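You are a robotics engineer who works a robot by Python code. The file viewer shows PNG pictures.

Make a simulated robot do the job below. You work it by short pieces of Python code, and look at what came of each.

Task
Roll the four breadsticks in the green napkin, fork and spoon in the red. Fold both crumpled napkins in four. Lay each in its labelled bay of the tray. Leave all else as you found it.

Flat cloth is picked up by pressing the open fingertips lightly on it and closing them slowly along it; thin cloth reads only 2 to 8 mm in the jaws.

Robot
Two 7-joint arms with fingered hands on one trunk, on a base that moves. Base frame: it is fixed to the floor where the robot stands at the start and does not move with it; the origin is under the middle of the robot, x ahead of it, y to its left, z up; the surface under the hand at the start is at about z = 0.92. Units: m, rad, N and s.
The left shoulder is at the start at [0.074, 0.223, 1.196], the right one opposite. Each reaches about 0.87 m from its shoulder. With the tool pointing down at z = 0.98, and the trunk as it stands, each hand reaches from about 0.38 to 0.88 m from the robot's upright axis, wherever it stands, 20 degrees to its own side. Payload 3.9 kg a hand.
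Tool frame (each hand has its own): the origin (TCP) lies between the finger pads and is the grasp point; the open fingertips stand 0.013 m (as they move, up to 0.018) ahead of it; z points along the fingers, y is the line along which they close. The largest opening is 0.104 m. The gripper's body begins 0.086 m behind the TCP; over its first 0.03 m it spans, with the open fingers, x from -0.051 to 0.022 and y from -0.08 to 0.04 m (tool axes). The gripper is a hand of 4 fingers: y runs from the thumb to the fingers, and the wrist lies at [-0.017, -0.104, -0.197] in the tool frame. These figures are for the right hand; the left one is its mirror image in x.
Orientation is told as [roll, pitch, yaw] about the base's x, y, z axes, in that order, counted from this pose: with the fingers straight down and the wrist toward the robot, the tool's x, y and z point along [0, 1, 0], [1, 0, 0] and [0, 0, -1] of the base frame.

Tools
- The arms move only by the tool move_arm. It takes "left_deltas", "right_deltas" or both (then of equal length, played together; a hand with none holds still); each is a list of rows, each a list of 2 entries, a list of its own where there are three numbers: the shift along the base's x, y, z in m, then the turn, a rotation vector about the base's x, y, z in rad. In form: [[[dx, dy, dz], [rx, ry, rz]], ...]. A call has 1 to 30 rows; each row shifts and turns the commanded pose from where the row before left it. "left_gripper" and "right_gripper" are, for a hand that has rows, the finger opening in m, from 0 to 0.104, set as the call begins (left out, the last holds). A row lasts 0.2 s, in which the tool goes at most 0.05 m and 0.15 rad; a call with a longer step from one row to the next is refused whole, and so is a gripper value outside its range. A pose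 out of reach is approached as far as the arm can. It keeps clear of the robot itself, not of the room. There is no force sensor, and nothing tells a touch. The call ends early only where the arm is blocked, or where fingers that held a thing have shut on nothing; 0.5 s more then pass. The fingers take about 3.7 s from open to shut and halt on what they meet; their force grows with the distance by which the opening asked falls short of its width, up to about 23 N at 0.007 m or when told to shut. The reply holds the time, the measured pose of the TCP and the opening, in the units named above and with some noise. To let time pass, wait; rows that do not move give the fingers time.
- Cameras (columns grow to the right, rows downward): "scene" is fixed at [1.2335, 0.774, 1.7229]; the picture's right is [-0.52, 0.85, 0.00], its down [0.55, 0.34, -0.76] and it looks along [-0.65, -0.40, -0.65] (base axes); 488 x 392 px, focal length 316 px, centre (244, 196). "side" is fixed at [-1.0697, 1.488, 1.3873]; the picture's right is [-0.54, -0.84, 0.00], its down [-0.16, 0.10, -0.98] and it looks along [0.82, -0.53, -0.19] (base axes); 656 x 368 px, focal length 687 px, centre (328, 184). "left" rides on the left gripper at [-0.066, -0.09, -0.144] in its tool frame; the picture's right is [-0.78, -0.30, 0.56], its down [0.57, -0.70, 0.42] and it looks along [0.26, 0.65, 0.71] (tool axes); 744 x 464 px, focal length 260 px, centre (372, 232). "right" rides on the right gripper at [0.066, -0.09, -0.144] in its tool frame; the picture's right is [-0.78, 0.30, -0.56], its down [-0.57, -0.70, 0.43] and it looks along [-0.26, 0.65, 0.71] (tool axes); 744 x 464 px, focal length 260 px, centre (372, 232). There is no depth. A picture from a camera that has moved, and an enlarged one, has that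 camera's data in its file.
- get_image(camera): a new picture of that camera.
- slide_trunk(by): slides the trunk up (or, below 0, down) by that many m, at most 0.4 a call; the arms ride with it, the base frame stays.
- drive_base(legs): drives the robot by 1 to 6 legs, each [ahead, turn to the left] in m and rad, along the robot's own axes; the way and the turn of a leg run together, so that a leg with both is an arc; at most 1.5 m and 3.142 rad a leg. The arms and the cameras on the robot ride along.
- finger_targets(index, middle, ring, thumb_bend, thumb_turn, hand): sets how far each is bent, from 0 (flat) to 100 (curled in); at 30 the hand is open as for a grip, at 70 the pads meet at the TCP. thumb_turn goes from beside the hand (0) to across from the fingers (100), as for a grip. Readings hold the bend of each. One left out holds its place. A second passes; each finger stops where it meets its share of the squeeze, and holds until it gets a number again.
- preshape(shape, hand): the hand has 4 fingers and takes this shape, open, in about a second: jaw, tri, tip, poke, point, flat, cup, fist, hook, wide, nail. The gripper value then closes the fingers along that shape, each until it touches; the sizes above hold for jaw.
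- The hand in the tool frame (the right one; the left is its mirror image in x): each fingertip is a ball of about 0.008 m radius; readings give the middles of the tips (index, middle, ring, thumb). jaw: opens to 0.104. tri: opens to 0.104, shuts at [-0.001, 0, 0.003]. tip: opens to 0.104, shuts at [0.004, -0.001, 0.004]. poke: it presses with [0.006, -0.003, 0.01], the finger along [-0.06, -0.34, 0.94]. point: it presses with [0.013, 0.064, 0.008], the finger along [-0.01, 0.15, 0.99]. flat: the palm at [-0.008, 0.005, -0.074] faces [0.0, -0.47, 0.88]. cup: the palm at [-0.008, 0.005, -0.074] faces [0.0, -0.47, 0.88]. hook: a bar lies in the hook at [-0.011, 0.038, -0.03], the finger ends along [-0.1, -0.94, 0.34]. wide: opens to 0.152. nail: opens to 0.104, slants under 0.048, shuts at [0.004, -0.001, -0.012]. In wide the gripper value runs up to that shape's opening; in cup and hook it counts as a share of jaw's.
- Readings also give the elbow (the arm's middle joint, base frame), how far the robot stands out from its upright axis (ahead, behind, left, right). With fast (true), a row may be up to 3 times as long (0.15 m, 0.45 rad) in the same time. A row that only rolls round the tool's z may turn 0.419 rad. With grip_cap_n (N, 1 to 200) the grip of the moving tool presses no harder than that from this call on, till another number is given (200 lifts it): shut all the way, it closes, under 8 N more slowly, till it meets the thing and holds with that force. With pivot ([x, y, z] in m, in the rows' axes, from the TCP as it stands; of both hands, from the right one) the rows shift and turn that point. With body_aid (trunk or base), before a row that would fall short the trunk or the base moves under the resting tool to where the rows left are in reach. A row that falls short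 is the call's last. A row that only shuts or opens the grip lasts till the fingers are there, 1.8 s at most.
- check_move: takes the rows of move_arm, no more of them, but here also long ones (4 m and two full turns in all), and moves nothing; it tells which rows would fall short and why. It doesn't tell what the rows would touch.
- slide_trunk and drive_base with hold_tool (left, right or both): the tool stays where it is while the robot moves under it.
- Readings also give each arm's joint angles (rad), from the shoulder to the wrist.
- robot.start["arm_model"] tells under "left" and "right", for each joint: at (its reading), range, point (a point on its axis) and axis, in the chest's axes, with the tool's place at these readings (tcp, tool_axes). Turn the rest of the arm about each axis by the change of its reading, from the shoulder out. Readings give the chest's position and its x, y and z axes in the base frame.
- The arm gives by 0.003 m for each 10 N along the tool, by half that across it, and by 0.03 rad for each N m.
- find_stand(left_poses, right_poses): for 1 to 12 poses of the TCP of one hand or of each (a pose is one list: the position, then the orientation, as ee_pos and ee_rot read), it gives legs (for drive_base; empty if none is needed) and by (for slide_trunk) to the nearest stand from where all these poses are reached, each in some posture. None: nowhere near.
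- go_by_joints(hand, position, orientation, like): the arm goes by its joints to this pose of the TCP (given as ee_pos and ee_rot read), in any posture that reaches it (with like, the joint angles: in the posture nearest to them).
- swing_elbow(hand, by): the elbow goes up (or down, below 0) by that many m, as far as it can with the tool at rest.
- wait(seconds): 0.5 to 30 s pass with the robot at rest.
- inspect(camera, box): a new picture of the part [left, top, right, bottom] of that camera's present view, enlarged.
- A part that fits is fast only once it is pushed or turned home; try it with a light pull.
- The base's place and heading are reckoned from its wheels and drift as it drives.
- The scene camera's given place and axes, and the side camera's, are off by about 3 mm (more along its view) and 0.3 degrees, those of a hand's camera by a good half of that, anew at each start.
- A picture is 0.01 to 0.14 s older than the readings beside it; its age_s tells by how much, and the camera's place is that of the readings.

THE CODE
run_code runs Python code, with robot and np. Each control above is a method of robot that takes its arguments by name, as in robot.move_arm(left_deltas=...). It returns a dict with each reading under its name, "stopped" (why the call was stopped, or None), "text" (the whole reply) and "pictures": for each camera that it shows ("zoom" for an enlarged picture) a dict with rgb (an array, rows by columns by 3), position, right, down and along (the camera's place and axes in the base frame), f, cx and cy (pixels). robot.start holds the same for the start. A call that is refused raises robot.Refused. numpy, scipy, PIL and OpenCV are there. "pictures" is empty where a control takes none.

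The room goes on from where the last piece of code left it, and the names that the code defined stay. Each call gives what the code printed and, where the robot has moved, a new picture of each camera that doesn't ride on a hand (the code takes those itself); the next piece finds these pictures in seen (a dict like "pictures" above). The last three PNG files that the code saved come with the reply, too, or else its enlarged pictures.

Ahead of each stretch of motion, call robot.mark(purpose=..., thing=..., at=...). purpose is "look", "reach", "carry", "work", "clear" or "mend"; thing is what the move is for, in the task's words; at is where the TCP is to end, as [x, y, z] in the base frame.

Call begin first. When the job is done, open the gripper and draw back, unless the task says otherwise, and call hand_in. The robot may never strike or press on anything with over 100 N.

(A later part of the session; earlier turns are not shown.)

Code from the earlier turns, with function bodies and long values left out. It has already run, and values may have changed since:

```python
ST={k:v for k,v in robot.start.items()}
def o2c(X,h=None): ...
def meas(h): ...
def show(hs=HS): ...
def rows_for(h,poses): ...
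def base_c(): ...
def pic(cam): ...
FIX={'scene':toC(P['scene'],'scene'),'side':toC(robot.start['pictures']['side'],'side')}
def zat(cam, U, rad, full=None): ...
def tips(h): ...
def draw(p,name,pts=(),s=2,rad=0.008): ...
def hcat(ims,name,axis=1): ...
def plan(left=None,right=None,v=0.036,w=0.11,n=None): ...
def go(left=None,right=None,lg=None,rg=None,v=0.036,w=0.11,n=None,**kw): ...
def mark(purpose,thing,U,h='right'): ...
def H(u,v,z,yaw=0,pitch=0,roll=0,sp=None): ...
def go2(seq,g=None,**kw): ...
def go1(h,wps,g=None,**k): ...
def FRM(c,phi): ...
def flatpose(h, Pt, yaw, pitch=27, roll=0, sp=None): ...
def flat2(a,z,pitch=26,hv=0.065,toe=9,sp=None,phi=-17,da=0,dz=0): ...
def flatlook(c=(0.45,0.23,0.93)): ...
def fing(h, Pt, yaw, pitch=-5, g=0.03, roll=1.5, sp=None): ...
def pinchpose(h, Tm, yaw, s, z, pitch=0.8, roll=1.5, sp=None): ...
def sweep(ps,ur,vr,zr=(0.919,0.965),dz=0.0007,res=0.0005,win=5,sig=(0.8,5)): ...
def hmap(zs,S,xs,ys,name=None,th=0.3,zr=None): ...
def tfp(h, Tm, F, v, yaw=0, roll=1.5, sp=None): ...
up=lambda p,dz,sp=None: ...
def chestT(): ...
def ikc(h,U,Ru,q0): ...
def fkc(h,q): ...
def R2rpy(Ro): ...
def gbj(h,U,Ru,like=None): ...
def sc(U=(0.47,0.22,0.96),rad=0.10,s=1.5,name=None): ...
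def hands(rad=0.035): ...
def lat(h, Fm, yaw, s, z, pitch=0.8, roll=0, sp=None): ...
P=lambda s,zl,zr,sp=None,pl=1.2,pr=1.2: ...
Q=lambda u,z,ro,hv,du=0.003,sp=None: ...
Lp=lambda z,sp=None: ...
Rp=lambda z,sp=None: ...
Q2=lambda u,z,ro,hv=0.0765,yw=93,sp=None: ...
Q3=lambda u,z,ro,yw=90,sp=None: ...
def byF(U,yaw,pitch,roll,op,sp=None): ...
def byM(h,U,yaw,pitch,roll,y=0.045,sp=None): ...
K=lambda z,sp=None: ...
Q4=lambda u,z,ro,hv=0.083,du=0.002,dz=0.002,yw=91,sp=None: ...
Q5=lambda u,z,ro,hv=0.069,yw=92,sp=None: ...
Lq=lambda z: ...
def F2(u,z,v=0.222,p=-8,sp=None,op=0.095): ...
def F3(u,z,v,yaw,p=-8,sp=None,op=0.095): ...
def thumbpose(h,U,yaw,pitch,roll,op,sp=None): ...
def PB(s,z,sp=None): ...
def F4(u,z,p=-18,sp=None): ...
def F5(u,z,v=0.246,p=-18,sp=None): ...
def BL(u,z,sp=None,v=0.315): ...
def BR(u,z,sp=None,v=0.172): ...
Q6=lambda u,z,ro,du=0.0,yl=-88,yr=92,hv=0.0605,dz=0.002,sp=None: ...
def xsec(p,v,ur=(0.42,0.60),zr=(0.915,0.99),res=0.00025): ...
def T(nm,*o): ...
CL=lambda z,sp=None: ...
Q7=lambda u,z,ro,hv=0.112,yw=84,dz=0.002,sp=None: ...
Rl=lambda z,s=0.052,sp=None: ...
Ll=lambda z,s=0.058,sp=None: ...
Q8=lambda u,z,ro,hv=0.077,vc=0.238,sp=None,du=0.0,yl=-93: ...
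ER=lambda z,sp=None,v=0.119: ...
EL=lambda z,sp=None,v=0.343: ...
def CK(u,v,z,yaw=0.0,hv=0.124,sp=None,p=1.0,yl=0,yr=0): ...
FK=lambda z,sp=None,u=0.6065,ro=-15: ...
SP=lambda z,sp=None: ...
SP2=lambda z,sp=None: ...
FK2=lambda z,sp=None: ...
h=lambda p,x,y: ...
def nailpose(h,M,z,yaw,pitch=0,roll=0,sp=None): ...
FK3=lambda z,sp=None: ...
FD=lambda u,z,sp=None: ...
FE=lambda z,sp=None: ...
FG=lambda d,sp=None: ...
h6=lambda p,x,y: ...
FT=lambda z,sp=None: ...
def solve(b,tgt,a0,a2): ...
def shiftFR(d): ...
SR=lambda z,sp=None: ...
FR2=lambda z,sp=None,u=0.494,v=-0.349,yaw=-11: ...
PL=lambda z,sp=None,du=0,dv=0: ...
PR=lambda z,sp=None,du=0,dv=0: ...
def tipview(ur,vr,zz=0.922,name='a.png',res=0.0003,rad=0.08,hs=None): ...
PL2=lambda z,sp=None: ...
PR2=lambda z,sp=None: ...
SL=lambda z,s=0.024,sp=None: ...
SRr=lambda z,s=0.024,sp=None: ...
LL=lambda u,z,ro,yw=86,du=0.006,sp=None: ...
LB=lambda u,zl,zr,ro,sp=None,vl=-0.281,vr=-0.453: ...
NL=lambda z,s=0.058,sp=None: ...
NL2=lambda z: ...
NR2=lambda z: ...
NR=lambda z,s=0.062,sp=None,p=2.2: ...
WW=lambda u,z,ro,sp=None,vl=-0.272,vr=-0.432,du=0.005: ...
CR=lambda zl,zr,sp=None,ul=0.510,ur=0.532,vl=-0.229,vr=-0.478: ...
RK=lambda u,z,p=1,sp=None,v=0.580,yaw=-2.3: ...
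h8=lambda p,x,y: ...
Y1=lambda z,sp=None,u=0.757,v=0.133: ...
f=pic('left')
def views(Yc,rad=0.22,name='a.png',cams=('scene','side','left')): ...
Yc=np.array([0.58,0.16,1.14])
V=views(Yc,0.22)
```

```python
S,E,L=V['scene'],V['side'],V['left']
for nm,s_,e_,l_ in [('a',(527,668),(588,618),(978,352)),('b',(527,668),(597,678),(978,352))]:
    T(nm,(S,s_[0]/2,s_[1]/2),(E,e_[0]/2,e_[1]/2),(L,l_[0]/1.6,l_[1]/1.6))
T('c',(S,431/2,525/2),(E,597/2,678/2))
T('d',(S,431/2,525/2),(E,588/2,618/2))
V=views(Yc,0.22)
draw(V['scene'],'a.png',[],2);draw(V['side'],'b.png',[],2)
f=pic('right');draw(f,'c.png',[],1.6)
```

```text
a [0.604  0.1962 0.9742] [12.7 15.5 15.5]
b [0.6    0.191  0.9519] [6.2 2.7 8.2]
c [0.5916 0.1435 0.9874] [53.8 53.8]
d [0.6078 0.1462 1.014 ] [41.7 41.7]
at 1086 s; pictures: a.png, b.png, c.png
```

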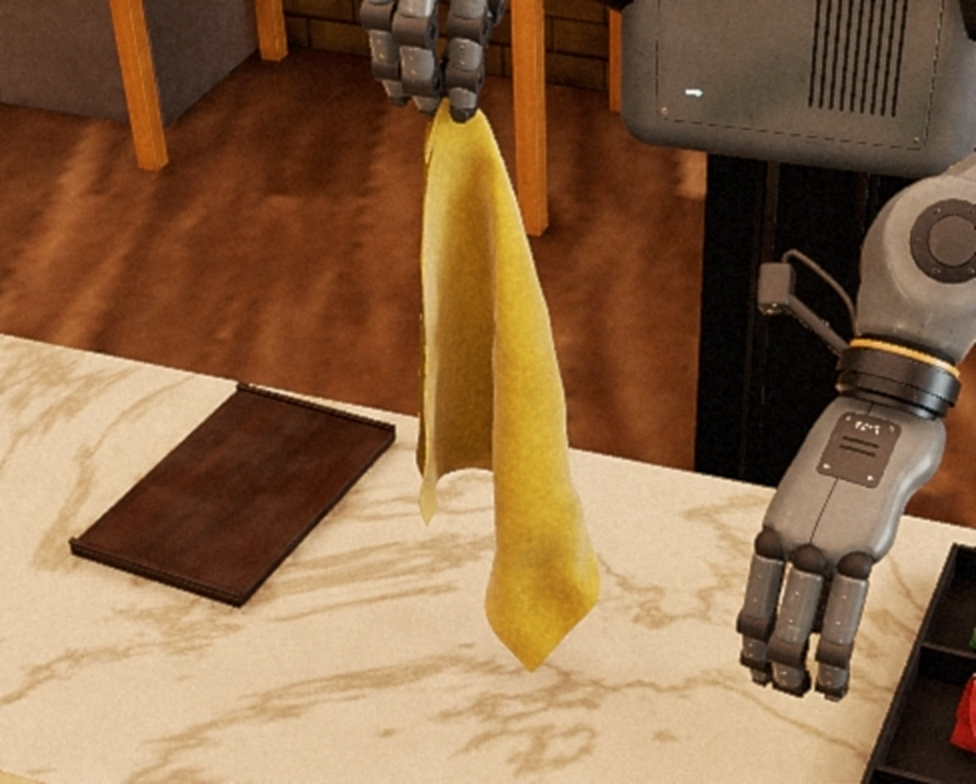

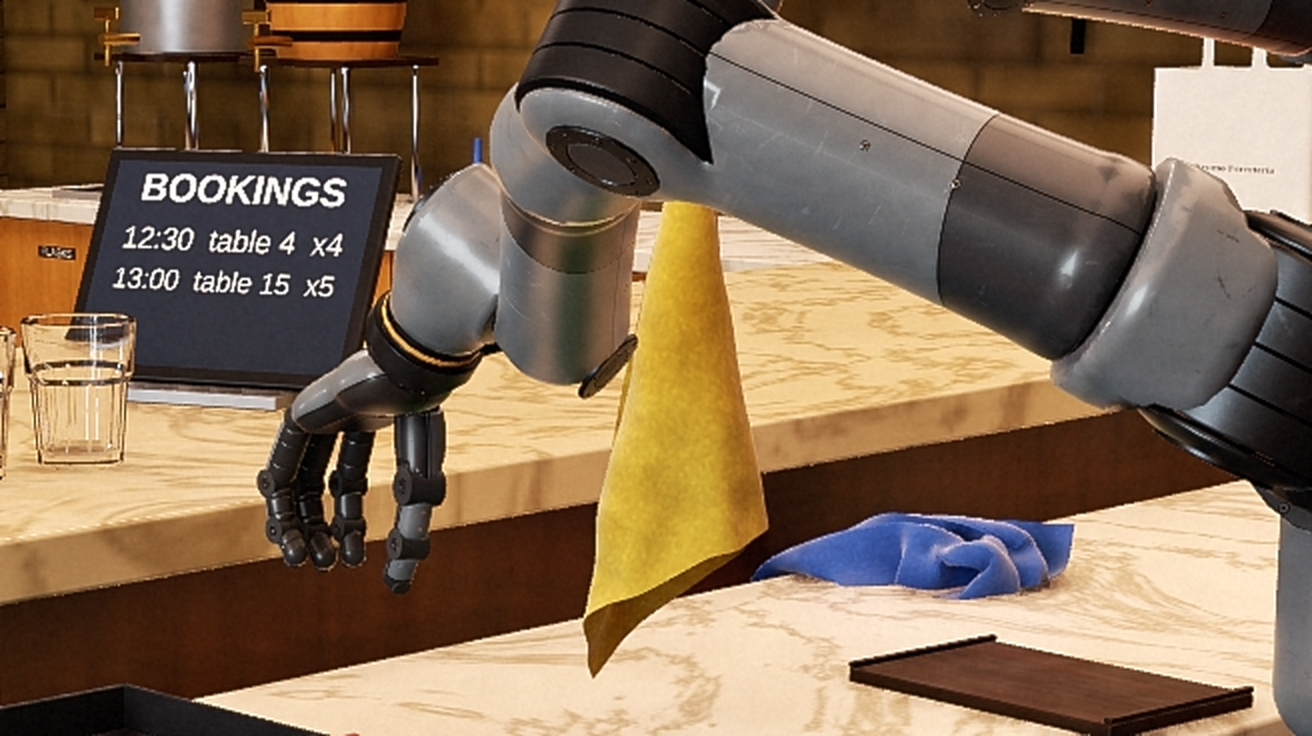

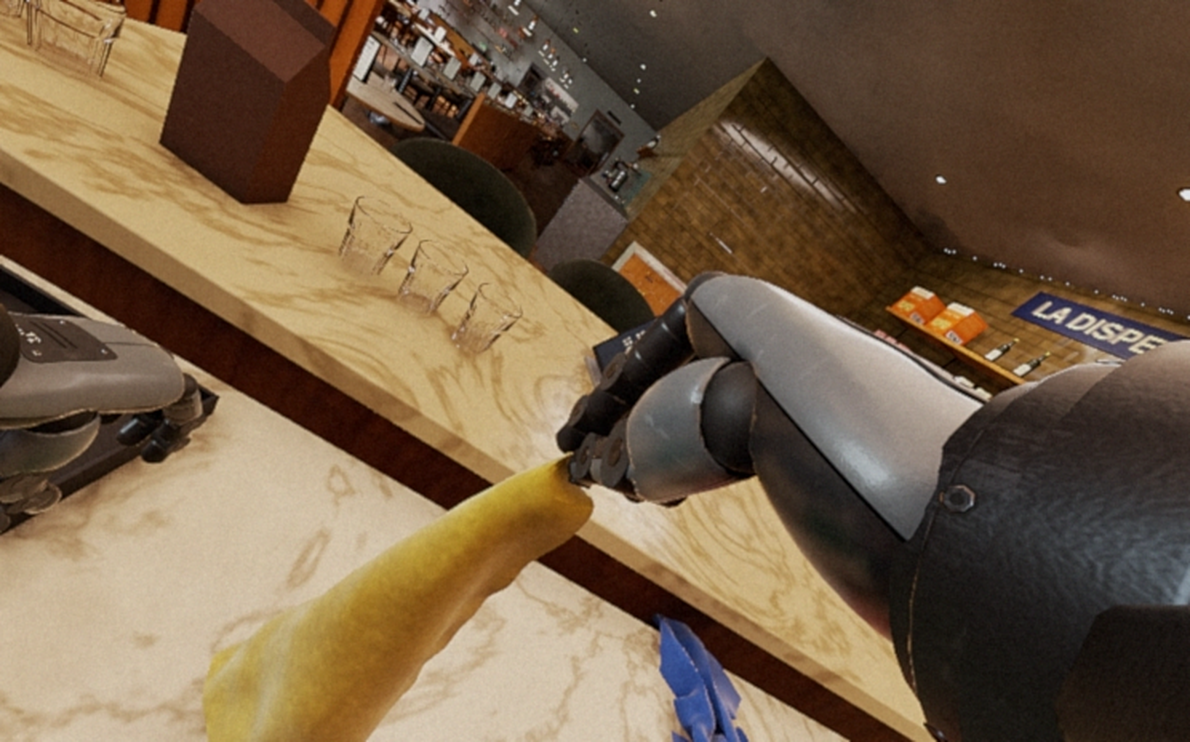

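```python
Z1=zat('scene',[0.56,0.11,1.06],0.09); Z2=zat('scene',[0.56,0.13,1.25],0.09)
hcat([draw(Z1,None,[],1.5),draw(Z2,None,[],1.5)],'a.png')
f=pic('left');draw(f,'b.png',[],1.6)
Z3=zat('right',meas('right')[0]+[0,0,-0.02],0.05);draw(Z3,'c.png',[],1.6)
```

```text
at 1086 s; pictures: a.png, b.png, c.png
```

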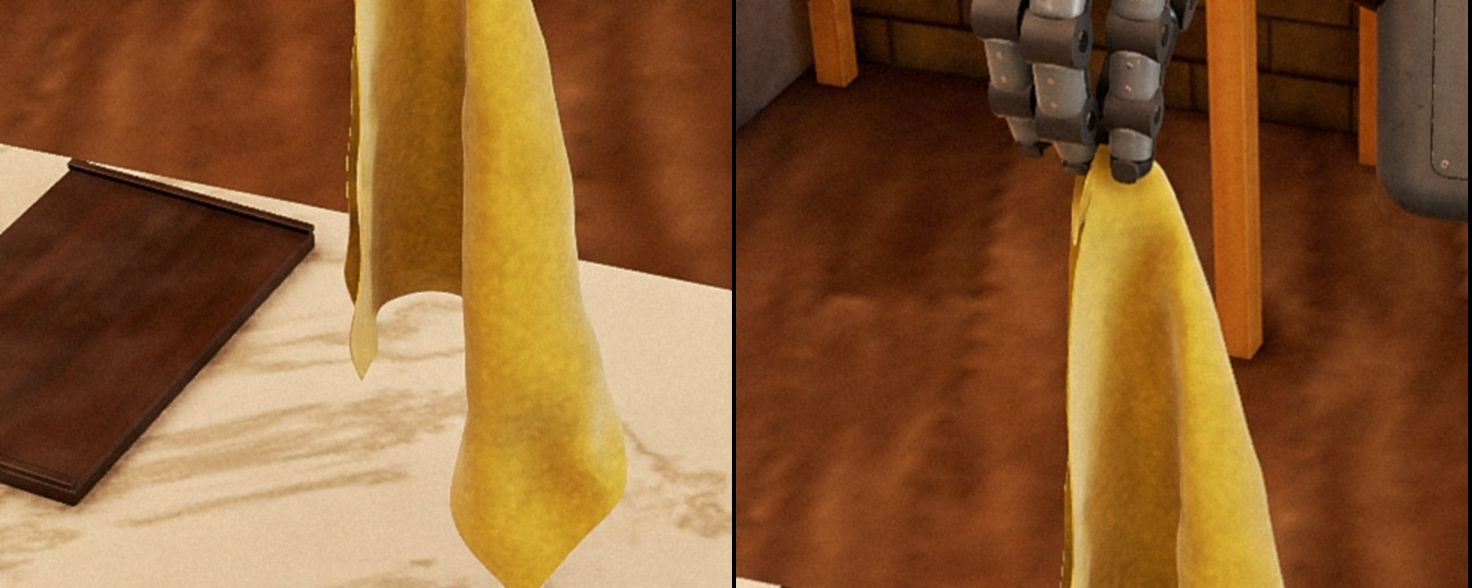

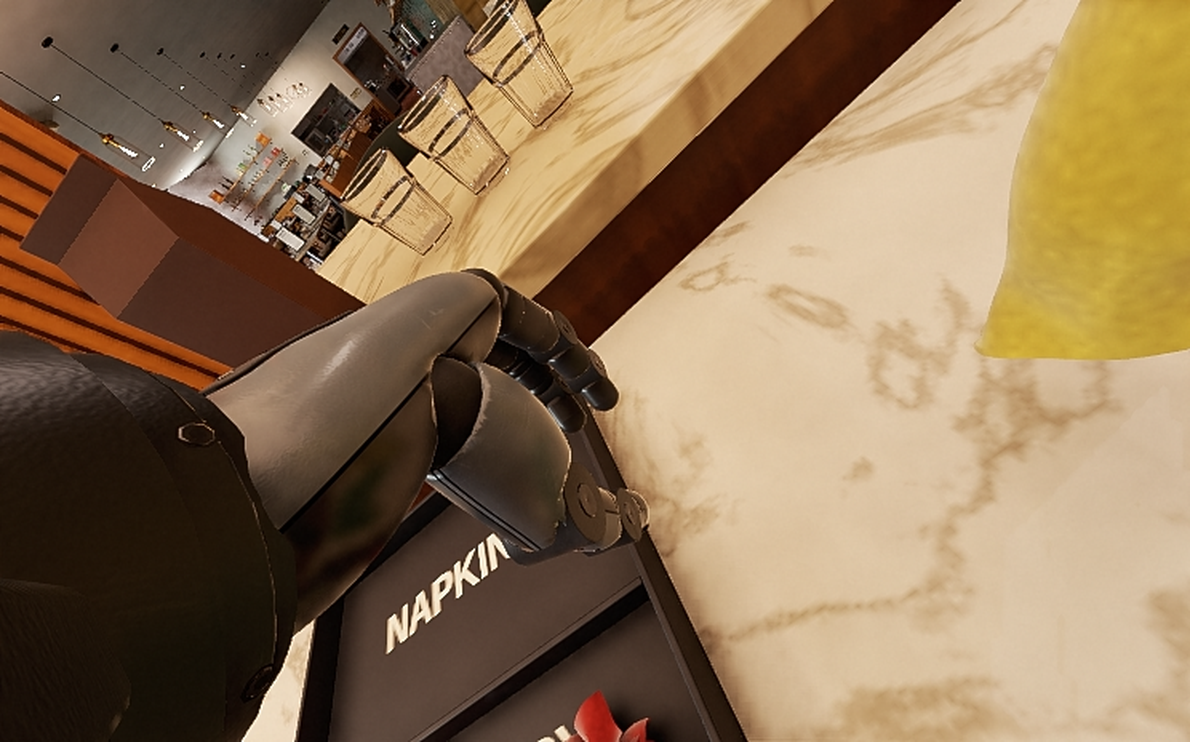

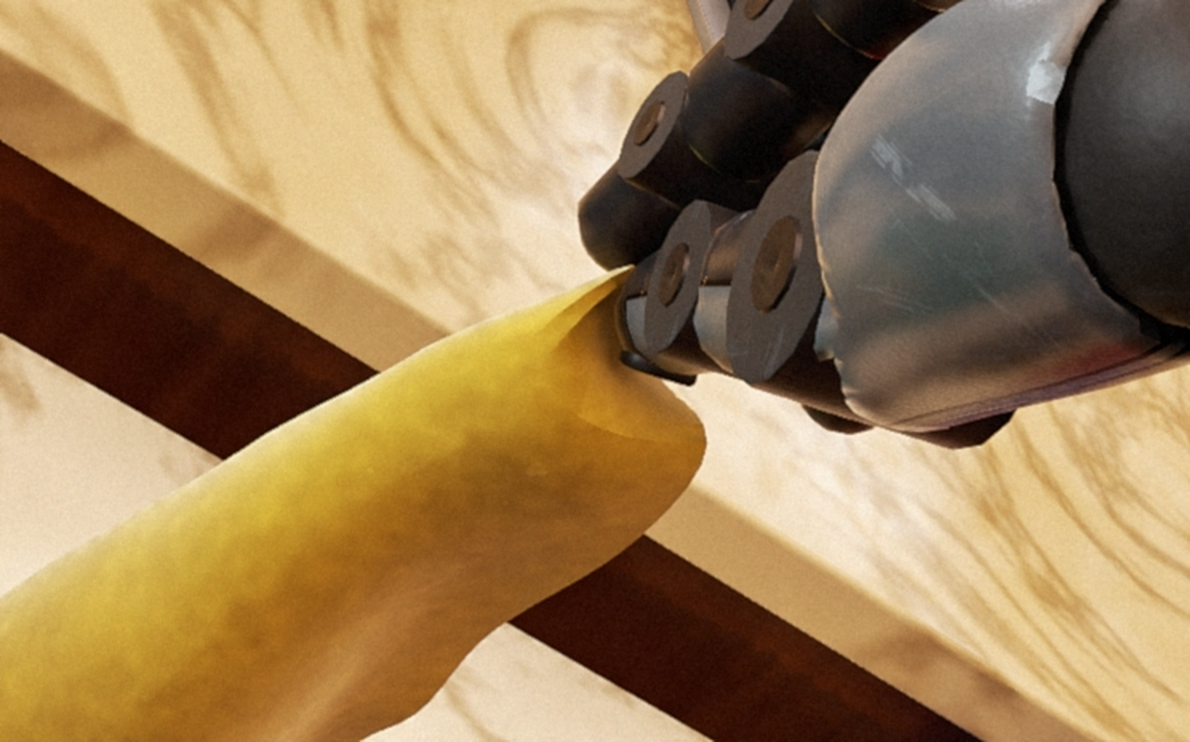

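```python
print([k for k in ST if k not in('pictures','text')])
print(np.round(o2c(ST['chest_position']),3) if 'chest_position' in ST else None)
S,E=V['scene'],V['side']
Dp=T('D',(S,532/2,670/2),(E,594/2,678/2))
P1=T('P1',(S,599/2,598/2),(E,585/2,620/2))
for e in [(620,645),(635,630),(650,618)]:
    P2=T('P2',(S,488/2,610/2),(E,e[0]/2,e[1]/2))
def chk(left=None,right=None,**k):
    ps=plan(left,right,**k); a={h+'_deltas':rows_for(h,p) for h,p in ps.items()}
    r=robot.check_move(**a); return r['text'][:600]
def back(pose,d):
    return (tuple(np.array(pose[0])-pose[1][:,2]*d),pose[1])
for yaw,roll in [(25,-95),(25,-110),(25,-120),(10,-110),(40,-110)]:
    G=H(0.60,0.19,1.082,yaw,0,roll)
    print(yaw,roll,np.round(G[1][:,2],2),'wrist',np.round(np.array(G[0])+G[1]@[0.017,-0.104,-0.197],3),chk([back(G,0.07),G],None))
print(chk(None,[H(0.56,0.14,1.42,0,35)]))
```

```text
['stopped', 't', 'left_ee_pos', 'left_ee_rot', 'left_grip_width', 'left_shape', 'left_bend', 'left_fingertips', 'left_joint angles', 'left_elbow', 'right_ee_pos', 'right_ee_rot', 'right_grip_width', 'right_shape', 'right_bend', 'right_fingertips', 'right_joint angles', 'right_elbow', 'trunk travel left (down, up)', 'robot x, y, heading', 'stands out', 'chest position', 'chest axes', 'arm_model', "right joints allow a turn about the tool's z of", "left joints allow a turn about the tool's z of", 'stopped in row 1 (right hand)', 'stopped in row 5 (left hand)', 'stopped in row 5 (right hand)', 'stopped in row 6 (left hand)', 'stopped in row 4 (left hand)', 'stopped in row 3 (left hand)', 'stopped in row 1 (left hand)']
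None
D [0.5998 0.1889 0.9526] [0.9 0.9]
P1 [0.5743 0.2246 0.9984] [2.4 2.4]
P2 [0.5935 0.1625 0.9772] [10.6 10.6]
P2 [0.5907 0.1587 0.9818] [4.1 4.1]
P2 [0.5872 0.1551 0.985 ] [1.7 1.7]
25 -95 [ 0.42 -0.9   0.09] wrist [0.423 0.323 1.048] every row is in reach
left fingertips at the last pose, as now bent (base frame): [[0.559, 0.333, 1.096], [0.56, 0.331, 1.076], [0.558, 0.332, 1.055], [0.514, 0.298, 1.087]]
25 -110 [ 0.4  -0.85  0.34] wrist [0.43  0.309 0.999] every row is in reach
left fingertips at the last pose, as now bent (base frame): [[0.558, 0.335, 1.096], [0.562, 0.329, 1.078], [0.563, 0.326, 1.057], [0.514, 0.298, 1.088]]
25 -120 [ 0.37 -0.78  0.5 ] wrist [0.437 0.293 0.969] every row is in reach
left fingertips at the last pose, as now bent (base frame): [[0.556, 0.336, 1.096], [0.562, 0.328, 1.079], [0.566, 0.322, 1.059], [0.513, 0.298, 1.088]]
10 -110 [ 0.16 -0.93  0.34] wrist [0.466 0.349 0.999] every row is in reach
left fingertips at the last pose, as now bent (base frame): [[0.561, 0.328, 1.096], [0.564, 0.322, 1.078], [0.564, 0.318, 1.056], [0.509, 0.304, 1.088]]
40 -110 [ 0.6  -0.72  0.34] wrist [0.405 0.261 0.999] left hand would fall short: row 17, 18, 19, 20, 21 (row 17: the arm would meet the robot's body; short by 0.011 m and 0.052 rad; another posture of the arm reaches the last pose; with body_aid the robot looks for a place from which the rows are in reach)
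left fingertips at the last pose, as now bent (base frame): [[0.552, 0.34, 1.097], [0.558, 0.336, 1.078], [0.56, 0.333, 1.057], [0.52, 0.293, 1.088]]
every row is in reach
right fingertips at the last pose, as now bent (base frame): [[0.504, 0.264, 1.422], [0.506, 0.247, 1.423], [0.505, 0.228, 1.423], [0.498, 0.253, 1.419]]
at 1086 s; pictures: scene, side
```

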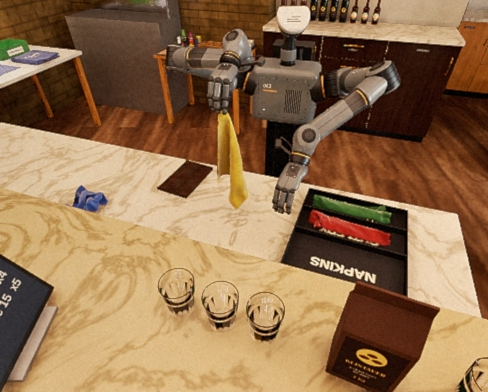

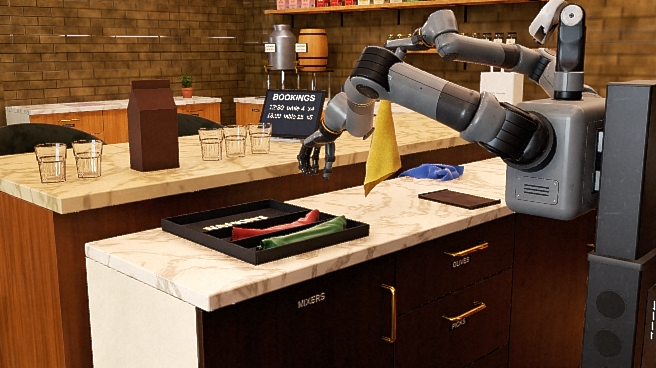

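```python
print(np.round(o2c(ST['chest position']),3),ST['trunk travel left (down, up)'],base_c())
for z,p in [(1.48,35),(1.48,45),(1.5,50)]:
    G=H(0.60,0.19,z-0.338,12,0,-108)
    print(z,p,chk([back(G,0.07),G],[H(0.56,0.14,z,0,p),H(0.56,0.14,z,0,p)]))
```

```text
[-0.069  0.21   1.195] [-0.648, 0.292] [-0.0681  0.2062  0.0511]
1.48 35 every row is in reach
left fingertips at the last pose, as now bent (base frame): [[0.561, 0.329, 1.157], [0.563, 0.323, 1.138], [0.563, 0.32, 1.116], [0.51, 0.303, 1.148]]
right fingertips at the last pose, as now bent (base frame): [[0.504, 0.264, 1.483], [0.506, 0.247, 1.483], [0.505, 0.228, 1.483], [0.498, 0.253, 1.479]]
1.48 45 every row is in reach
left fingertips at the last pose, as now bent (base frame): [[0.561, 0.329, 1.157], [0.563, 0.323, 1.138], [0.563, 0.32, 1.116], [0.51, 0.303, 1.148]]
right fingertips at the last pose, as now bent (base frame): [[0.504, 0.264, 1.484], [0.506, 0.247, 1.484], [0.506, 0.228, 1.483], [0.498, 0.253, 1.479]]
1.5 50 every row is in reach
left fingertips at the last pose, as now bent (base frame): [[0.561, 0.329, 1.176], [0.563, 0.323, 1.157], [0.563, 0.32, 1.136], [0.51, 0.303, 1.168]]
right fingertips at the last pose, as now bent (base frame): [[0.504, 0.264, 1.504], [0.506, 0.247, 1.504], [0.506, 0.228, 1.503], [0.499, 0.253, 1.499]]
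at 1086 s; pictures: scene, side
```

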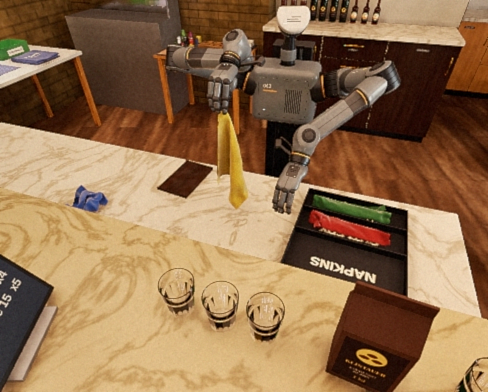

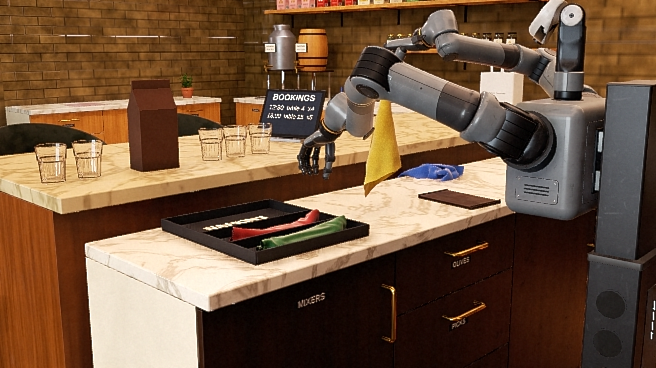

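```python
G=H(0.60,0.19,1.152,12,0,-108); pre=back(G,0.075)
mark('reach','yellow napkin corner',G[0],'left')
go([H(0.605,0.32,1.115,3,3,-55),pre],[H(0.56,0.14,1.40,0,30),H(0.56,0.14,1.49,0,35)],lg=0.055)
Yc=np.array([0.58,0.2,1.17])
V=views(Yc,0.10)
hcat([draw(V['scene'],None,tips('left'),1.5),draw(V['side'],None,tips('left'),1.5)],'a.png');f=pic('left');draw(f,'b.png',tips('left'),1.6)
```

```text
left t=1090.6 [0.5852 0.2582 1.1289] [  11.9   -0.2 -108.1] err [ 0.1 -1.5  0.1] w 0.0541 bend [49.0, 49.0, 49.0, 49.0, 100.0] q [ 0.99  1.06 -1.15  1.88  1.93  0.47  1.15] elb [0.2  0.65 1.15]
right t=1090.6 [0.5611 0.1382 1.4899] [ 0.2 35.1 -0.3] err [ 1.1 -1.8 -0.1] w 0.0 bend [69.0, 71.0, 72.0, 70.0, 100.0] q [ 2.07  1.07 -1.15  1.64  1.07 -1.43  1.08] elb [ 0.23 -0.13  1.39]
at 1091 s; pictures: scene, side, a.png, b.png
```

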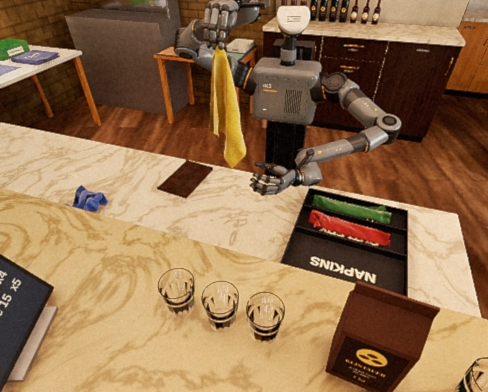

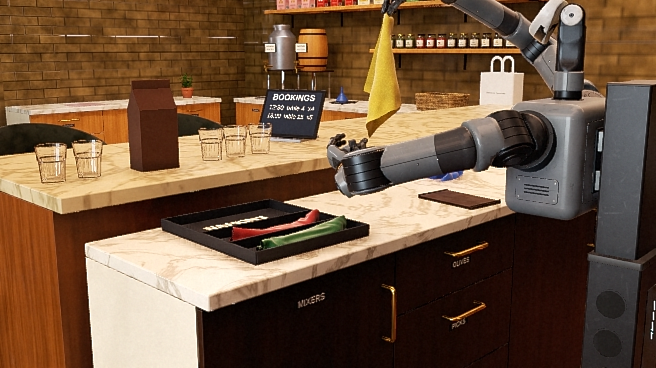

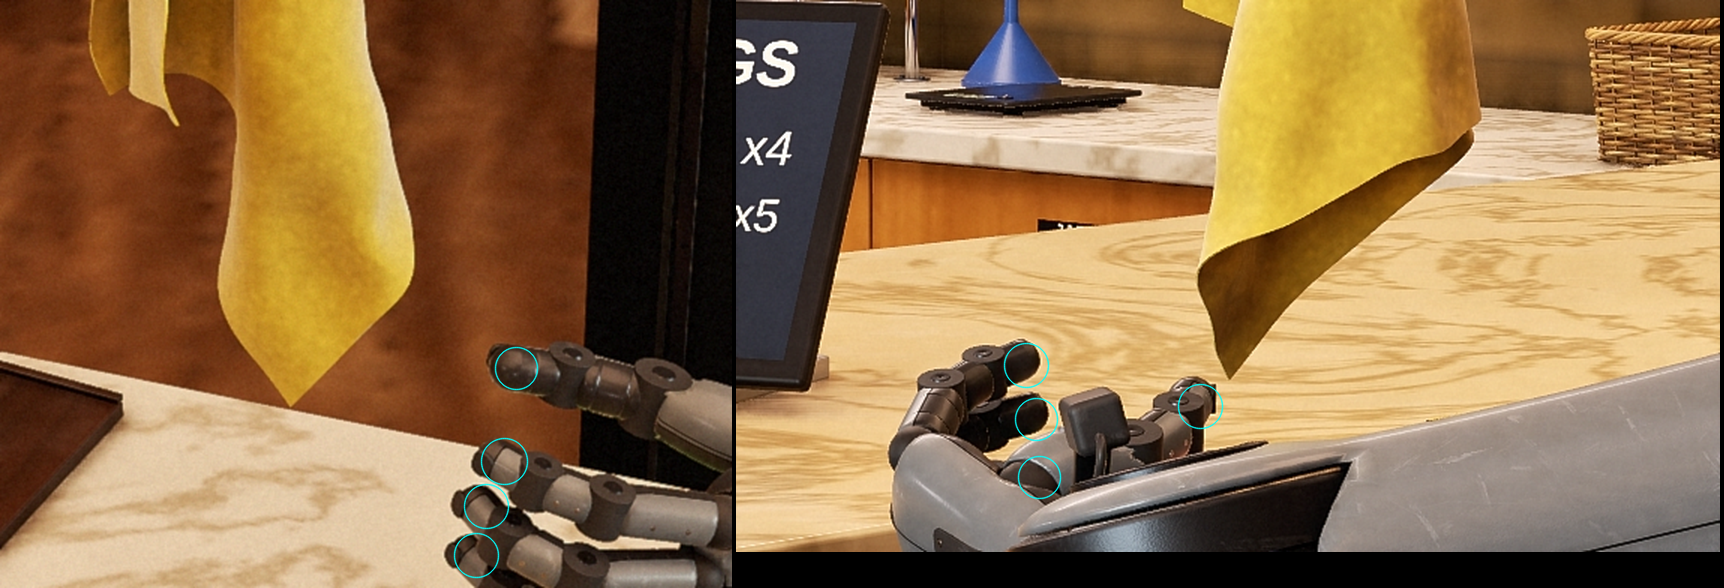

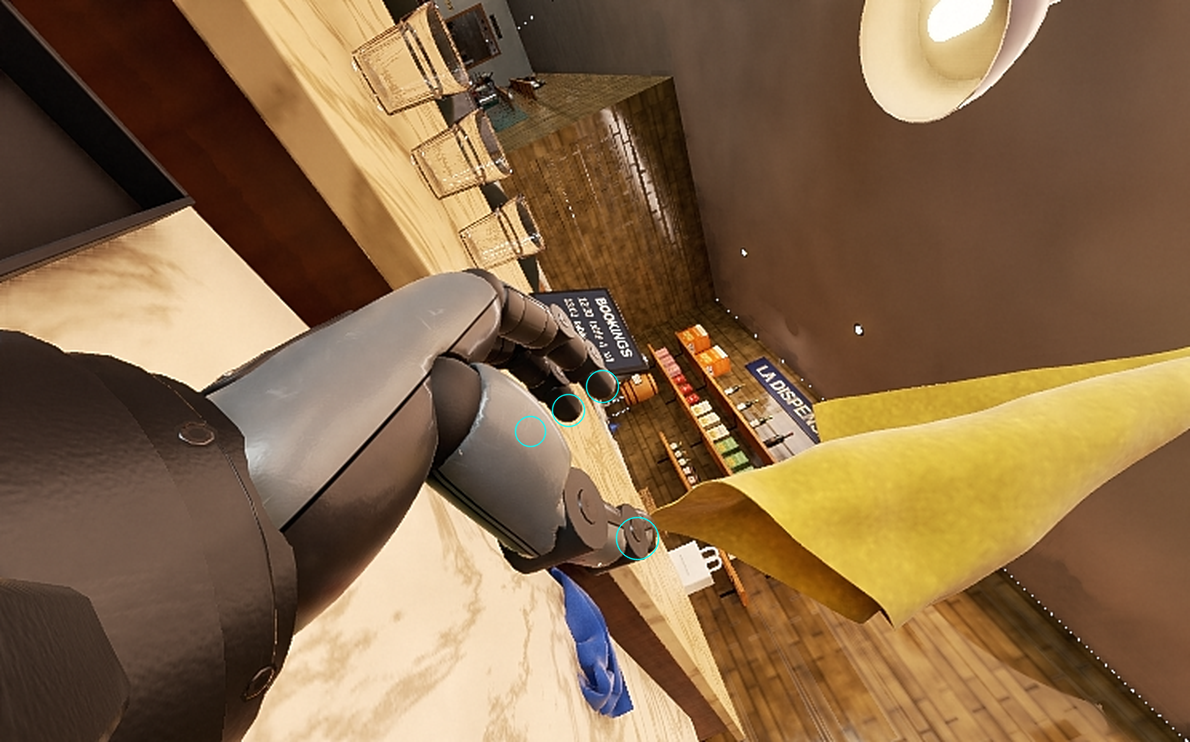

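```python
V0=V
T('D0',(V0['scene'],291/1.5,405/1.5),(V0['side'],(1229-736)/1.5,379/1.5),(f,650/1.6,515/1.6))
Yc=np.array([0.59,0.2,1.15])
V=views(Yc,0.07)
hcat([draw(V['scene'],None,tips('left'),1.5),draw(V['side'],None,tips('left'),1.5)],'a.png');draw(V['left'],'b.png',tips('left'),1.6)
```

```text
D0 [0.6001 0.1774 1.1309] [0.2 2.4 2.5]
at 1091 s; pictures: a.png, b.png
```

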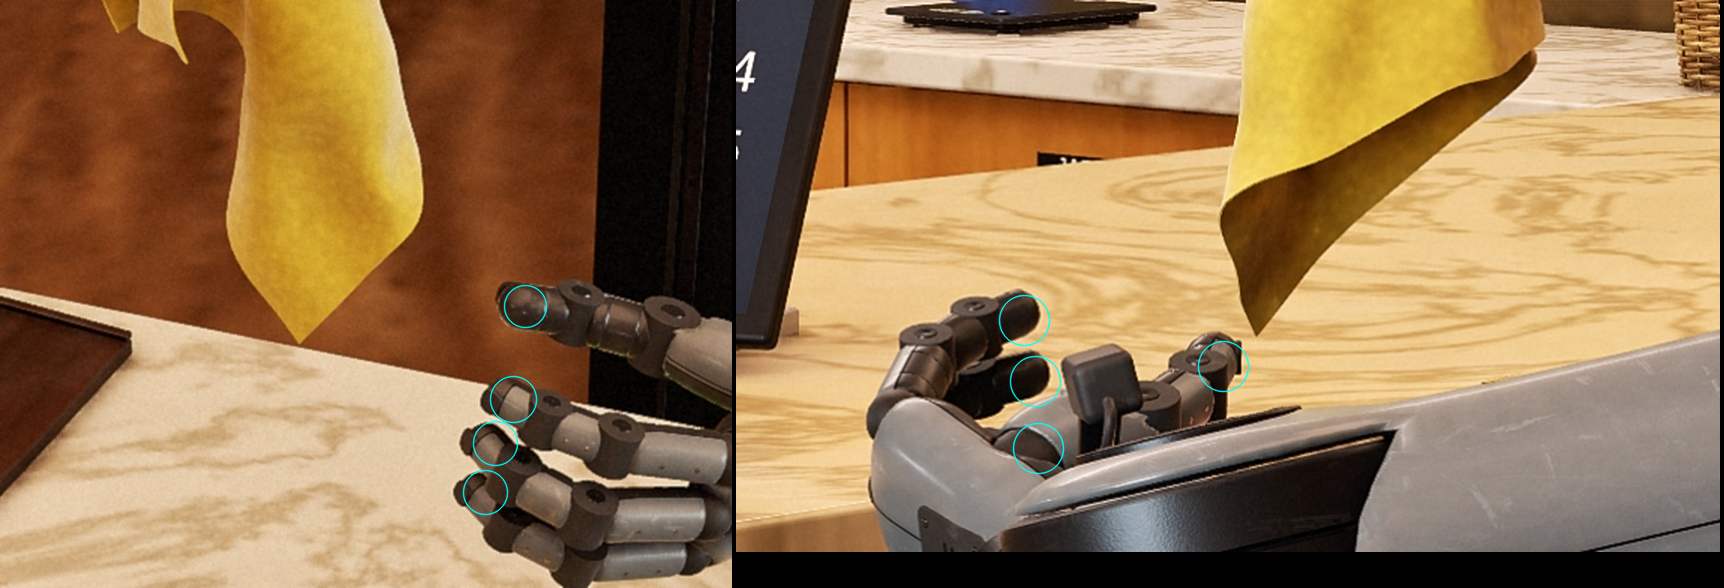

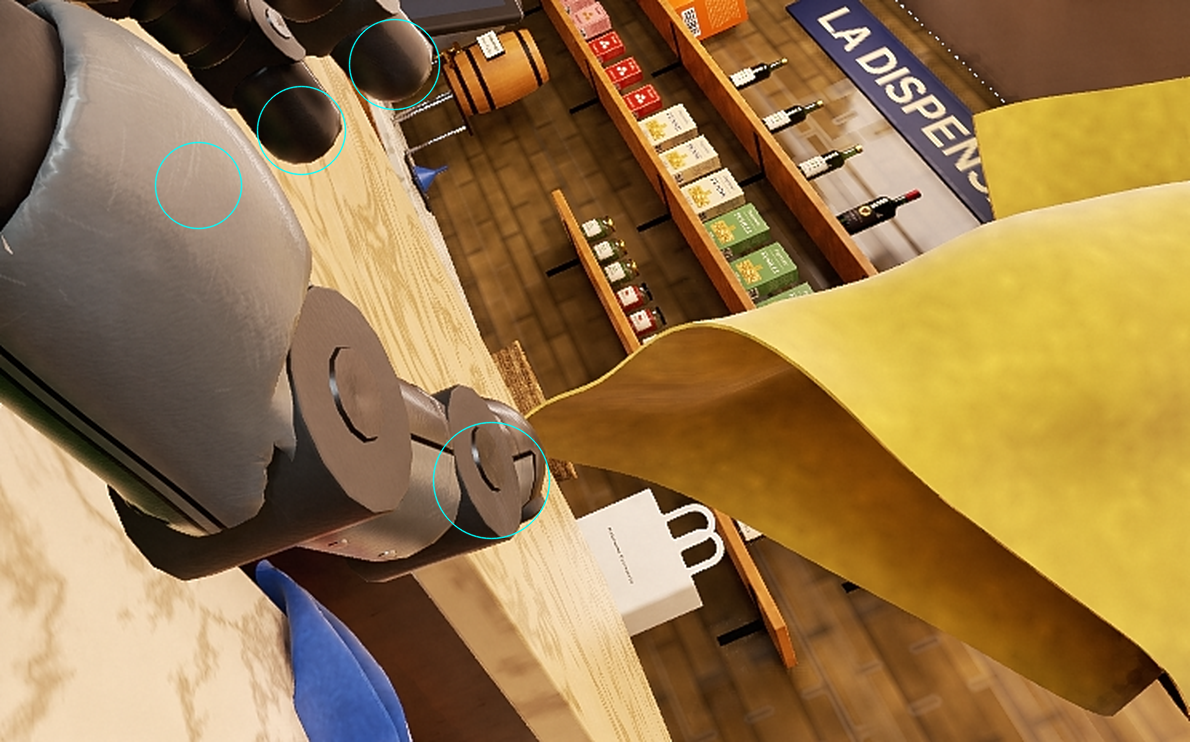

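```python
G=H(0.595,0.184,1.149,10,0,-108)
go([H(0.590,0.215,1.134,11,0,-108),G],None,v=0.025)
V=views(np.array([0.595,0.18,1.15]),0.06)
hcat([draw(V['scene'],None,tips('left'),1.5),draw(V['side'],None,tips('left'),1.5)],'a.png');draw(V['left'],'b.png',tips('left'),1.4)
```

```text
left t=1092.5 [0.595  0.1829 1.1491] [  10.    -0.2 -108.1] err [-0.  -1.1  0.1] w 0.0541 bend [49.0, 49.0, 49.0, 49.0, 100.0] q [ 1.13  0.9  -1.19  1.79  2.15  0.46  0.96] elb [0.24 0.61 1.15]
at 1093 s; pictures: scene, side, a.png, b.png
```

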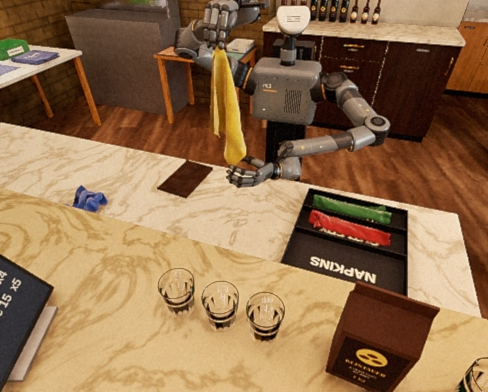

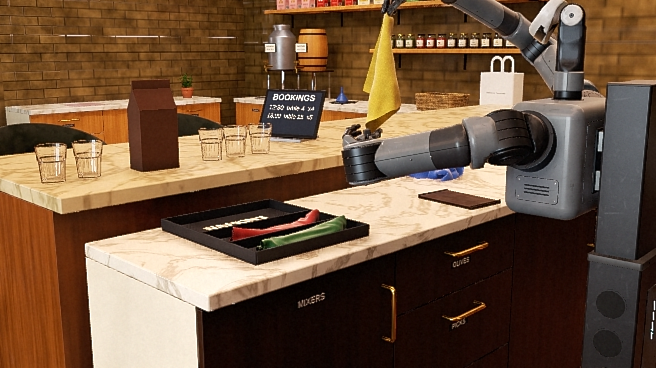

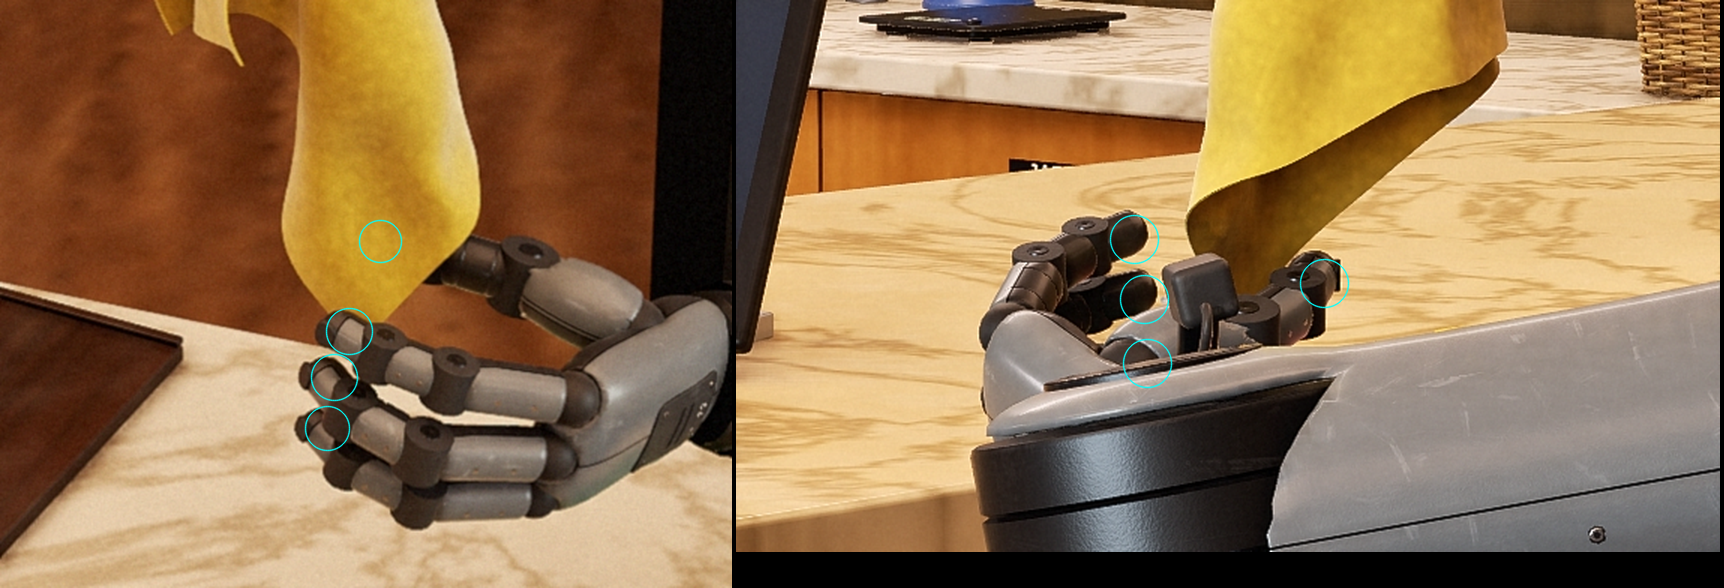

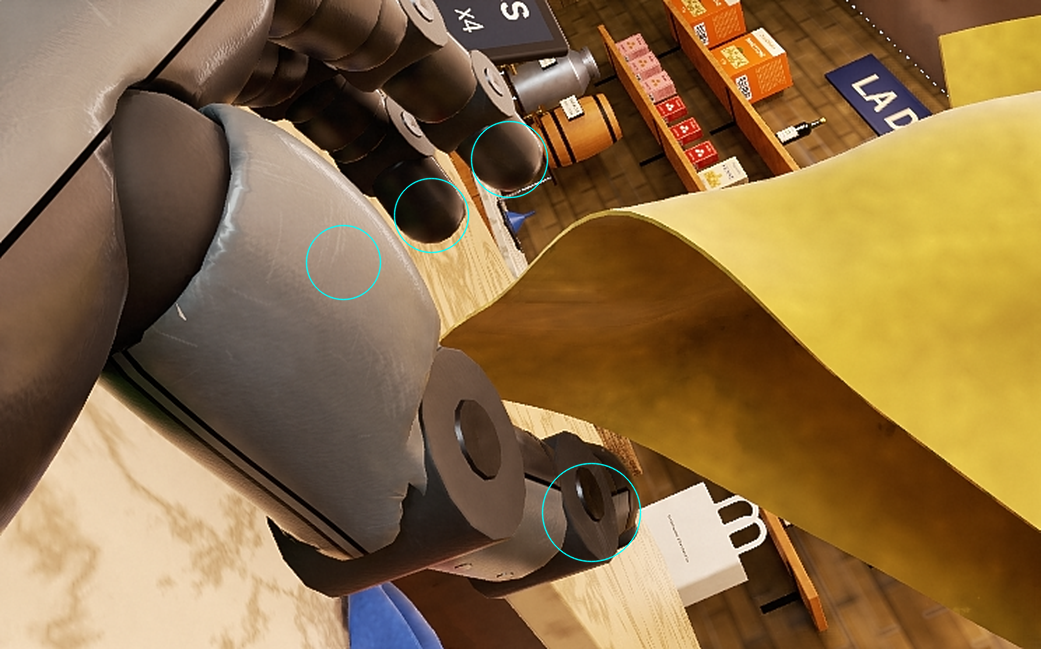

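```python
go(None,None,lg=0.0,n=1,grip_cap_n=20)
if ST['left_grip_width']>0.004: go(None,None,lg=0.0,n=1)
V=views(np.array([0.595,0.18,1.15]),0.06)
hcat([draw(V['scene'],None,tips('left'),1.5),draw(V['side'],None,tips('left'),1.5)],'a.png');draw(V['left'],'b.png',tips('left'),1.4)
```

```text
left t=1094.8 [0.5951 0.183  1.149 ] [  10.    -0.2 -108.1] err [ 0.1 -1.  -0. ] w 0.0 bend [70.0, 71.0, 70.0, 70.0, 100.0] q [ 1.13  0.9  -1.19  1.79  2.15  0.46  0.96] elb [0.24 0.61 1.15]
at 1095 s; pictures: scene, side, a.png, b.png
```

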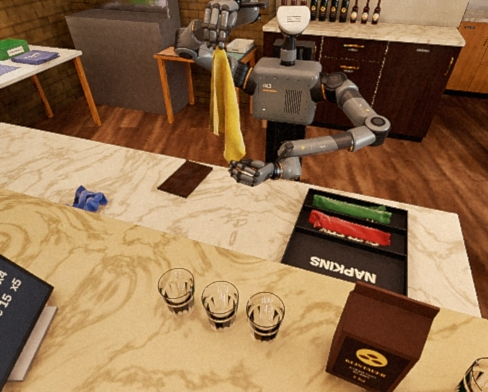

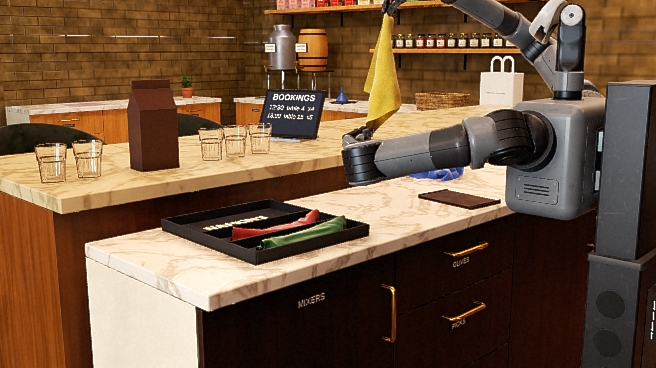

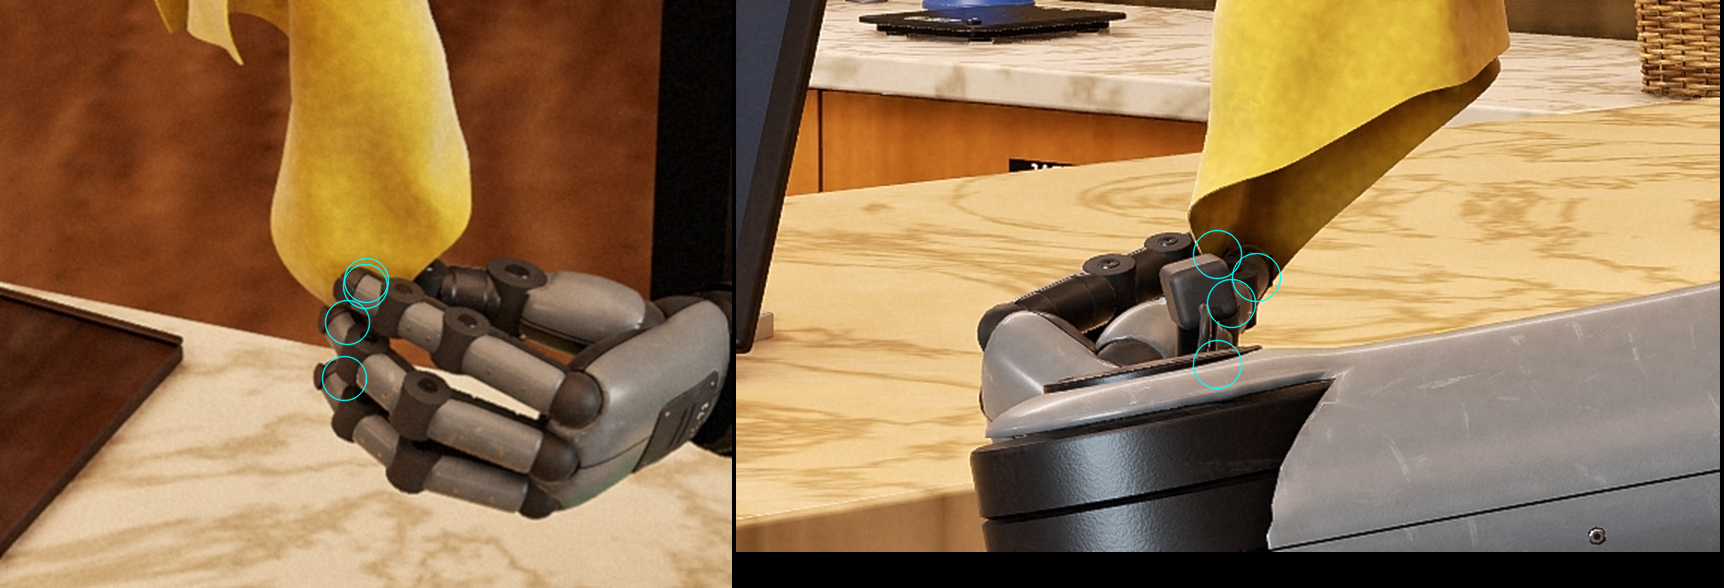

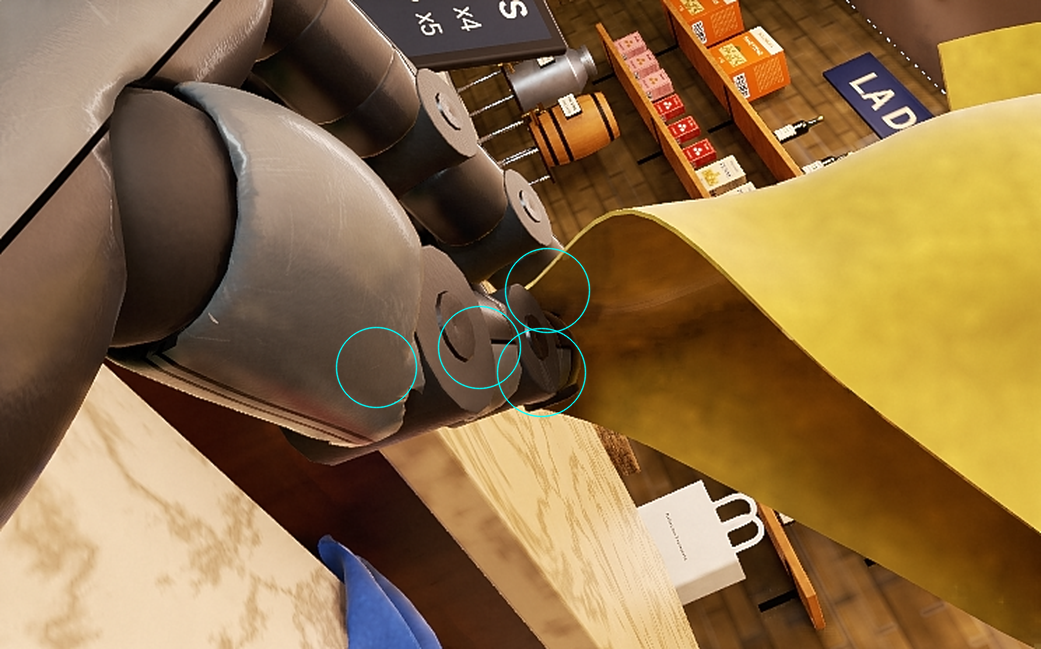

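```python
seq=[(H(0.59,0.29,1.21,8,6,-75),H(0.56,0.07,1.43,0,30,15)),(H(0.585,0.32,1.33,4,16,-35),H(0.56,0.015,1.28,-5,18,45)),(H(0.58,0.24,1.40,0,25,5),H(0.565,0.11,1.125,-12,5,78))]
ps=plan([s[0] for s in seq],[s[1] for s in seq])
print([round(float(np.linalg.norm(np.array(a[0])-b[0])),3) for a,b in zip(ps['left'],ps['right'])])
mark('work','yellow napkin',(0.58,0.24,1.40),'left')
go2(seq)
V=views(np.array([0.58,0.2,1.23]),0.21,cams=('scene','side'))
hcat([draw(V['scene'],None,[],1.7),draw(V['side'],None,[],1.7)[:,200:900]],'a.png')
hcat([draw(pic('left'),None,[],1.1),draw(pic('right'),None,[],1.1)],'b.png')
```

```text
[0.34, 0.331, 0.324, 0.32, 0.316, 0.309, 0.301, 0.295, 0.293, 0.295, 0.301, 0.308, 0.311, 0.306, 0.298, 0.294, 0.295, 0.3, 0.305]
left t=1099.7 [0.5802 0.2394 1.3994] [-0. 25.  5.] err [ 0.2 -0.6 -0.6] w 0.0 bend [70.0, 72.0, 72.0, 70.0, 100.0] q [ 2.63  0.79 -2.06  1.52  1.63 -0.97  1.2 ] elb [0.14 0.47 1.48]
right t=1099.7 [0.566  0.109  1.1252] [-12.    4.8  78. ] err [ 1.  -1.   0.2] w 0.0 bend [70.0, 70.0, 72.0, 70.0, 100.0] q [ 0.44  1.19 -0.58  2.06  0.47 -0.2   2.13] elb [ 0.14 -0.26  1.1 ]
at 1101 s; pictures: scene, side, a.png, b.png
```

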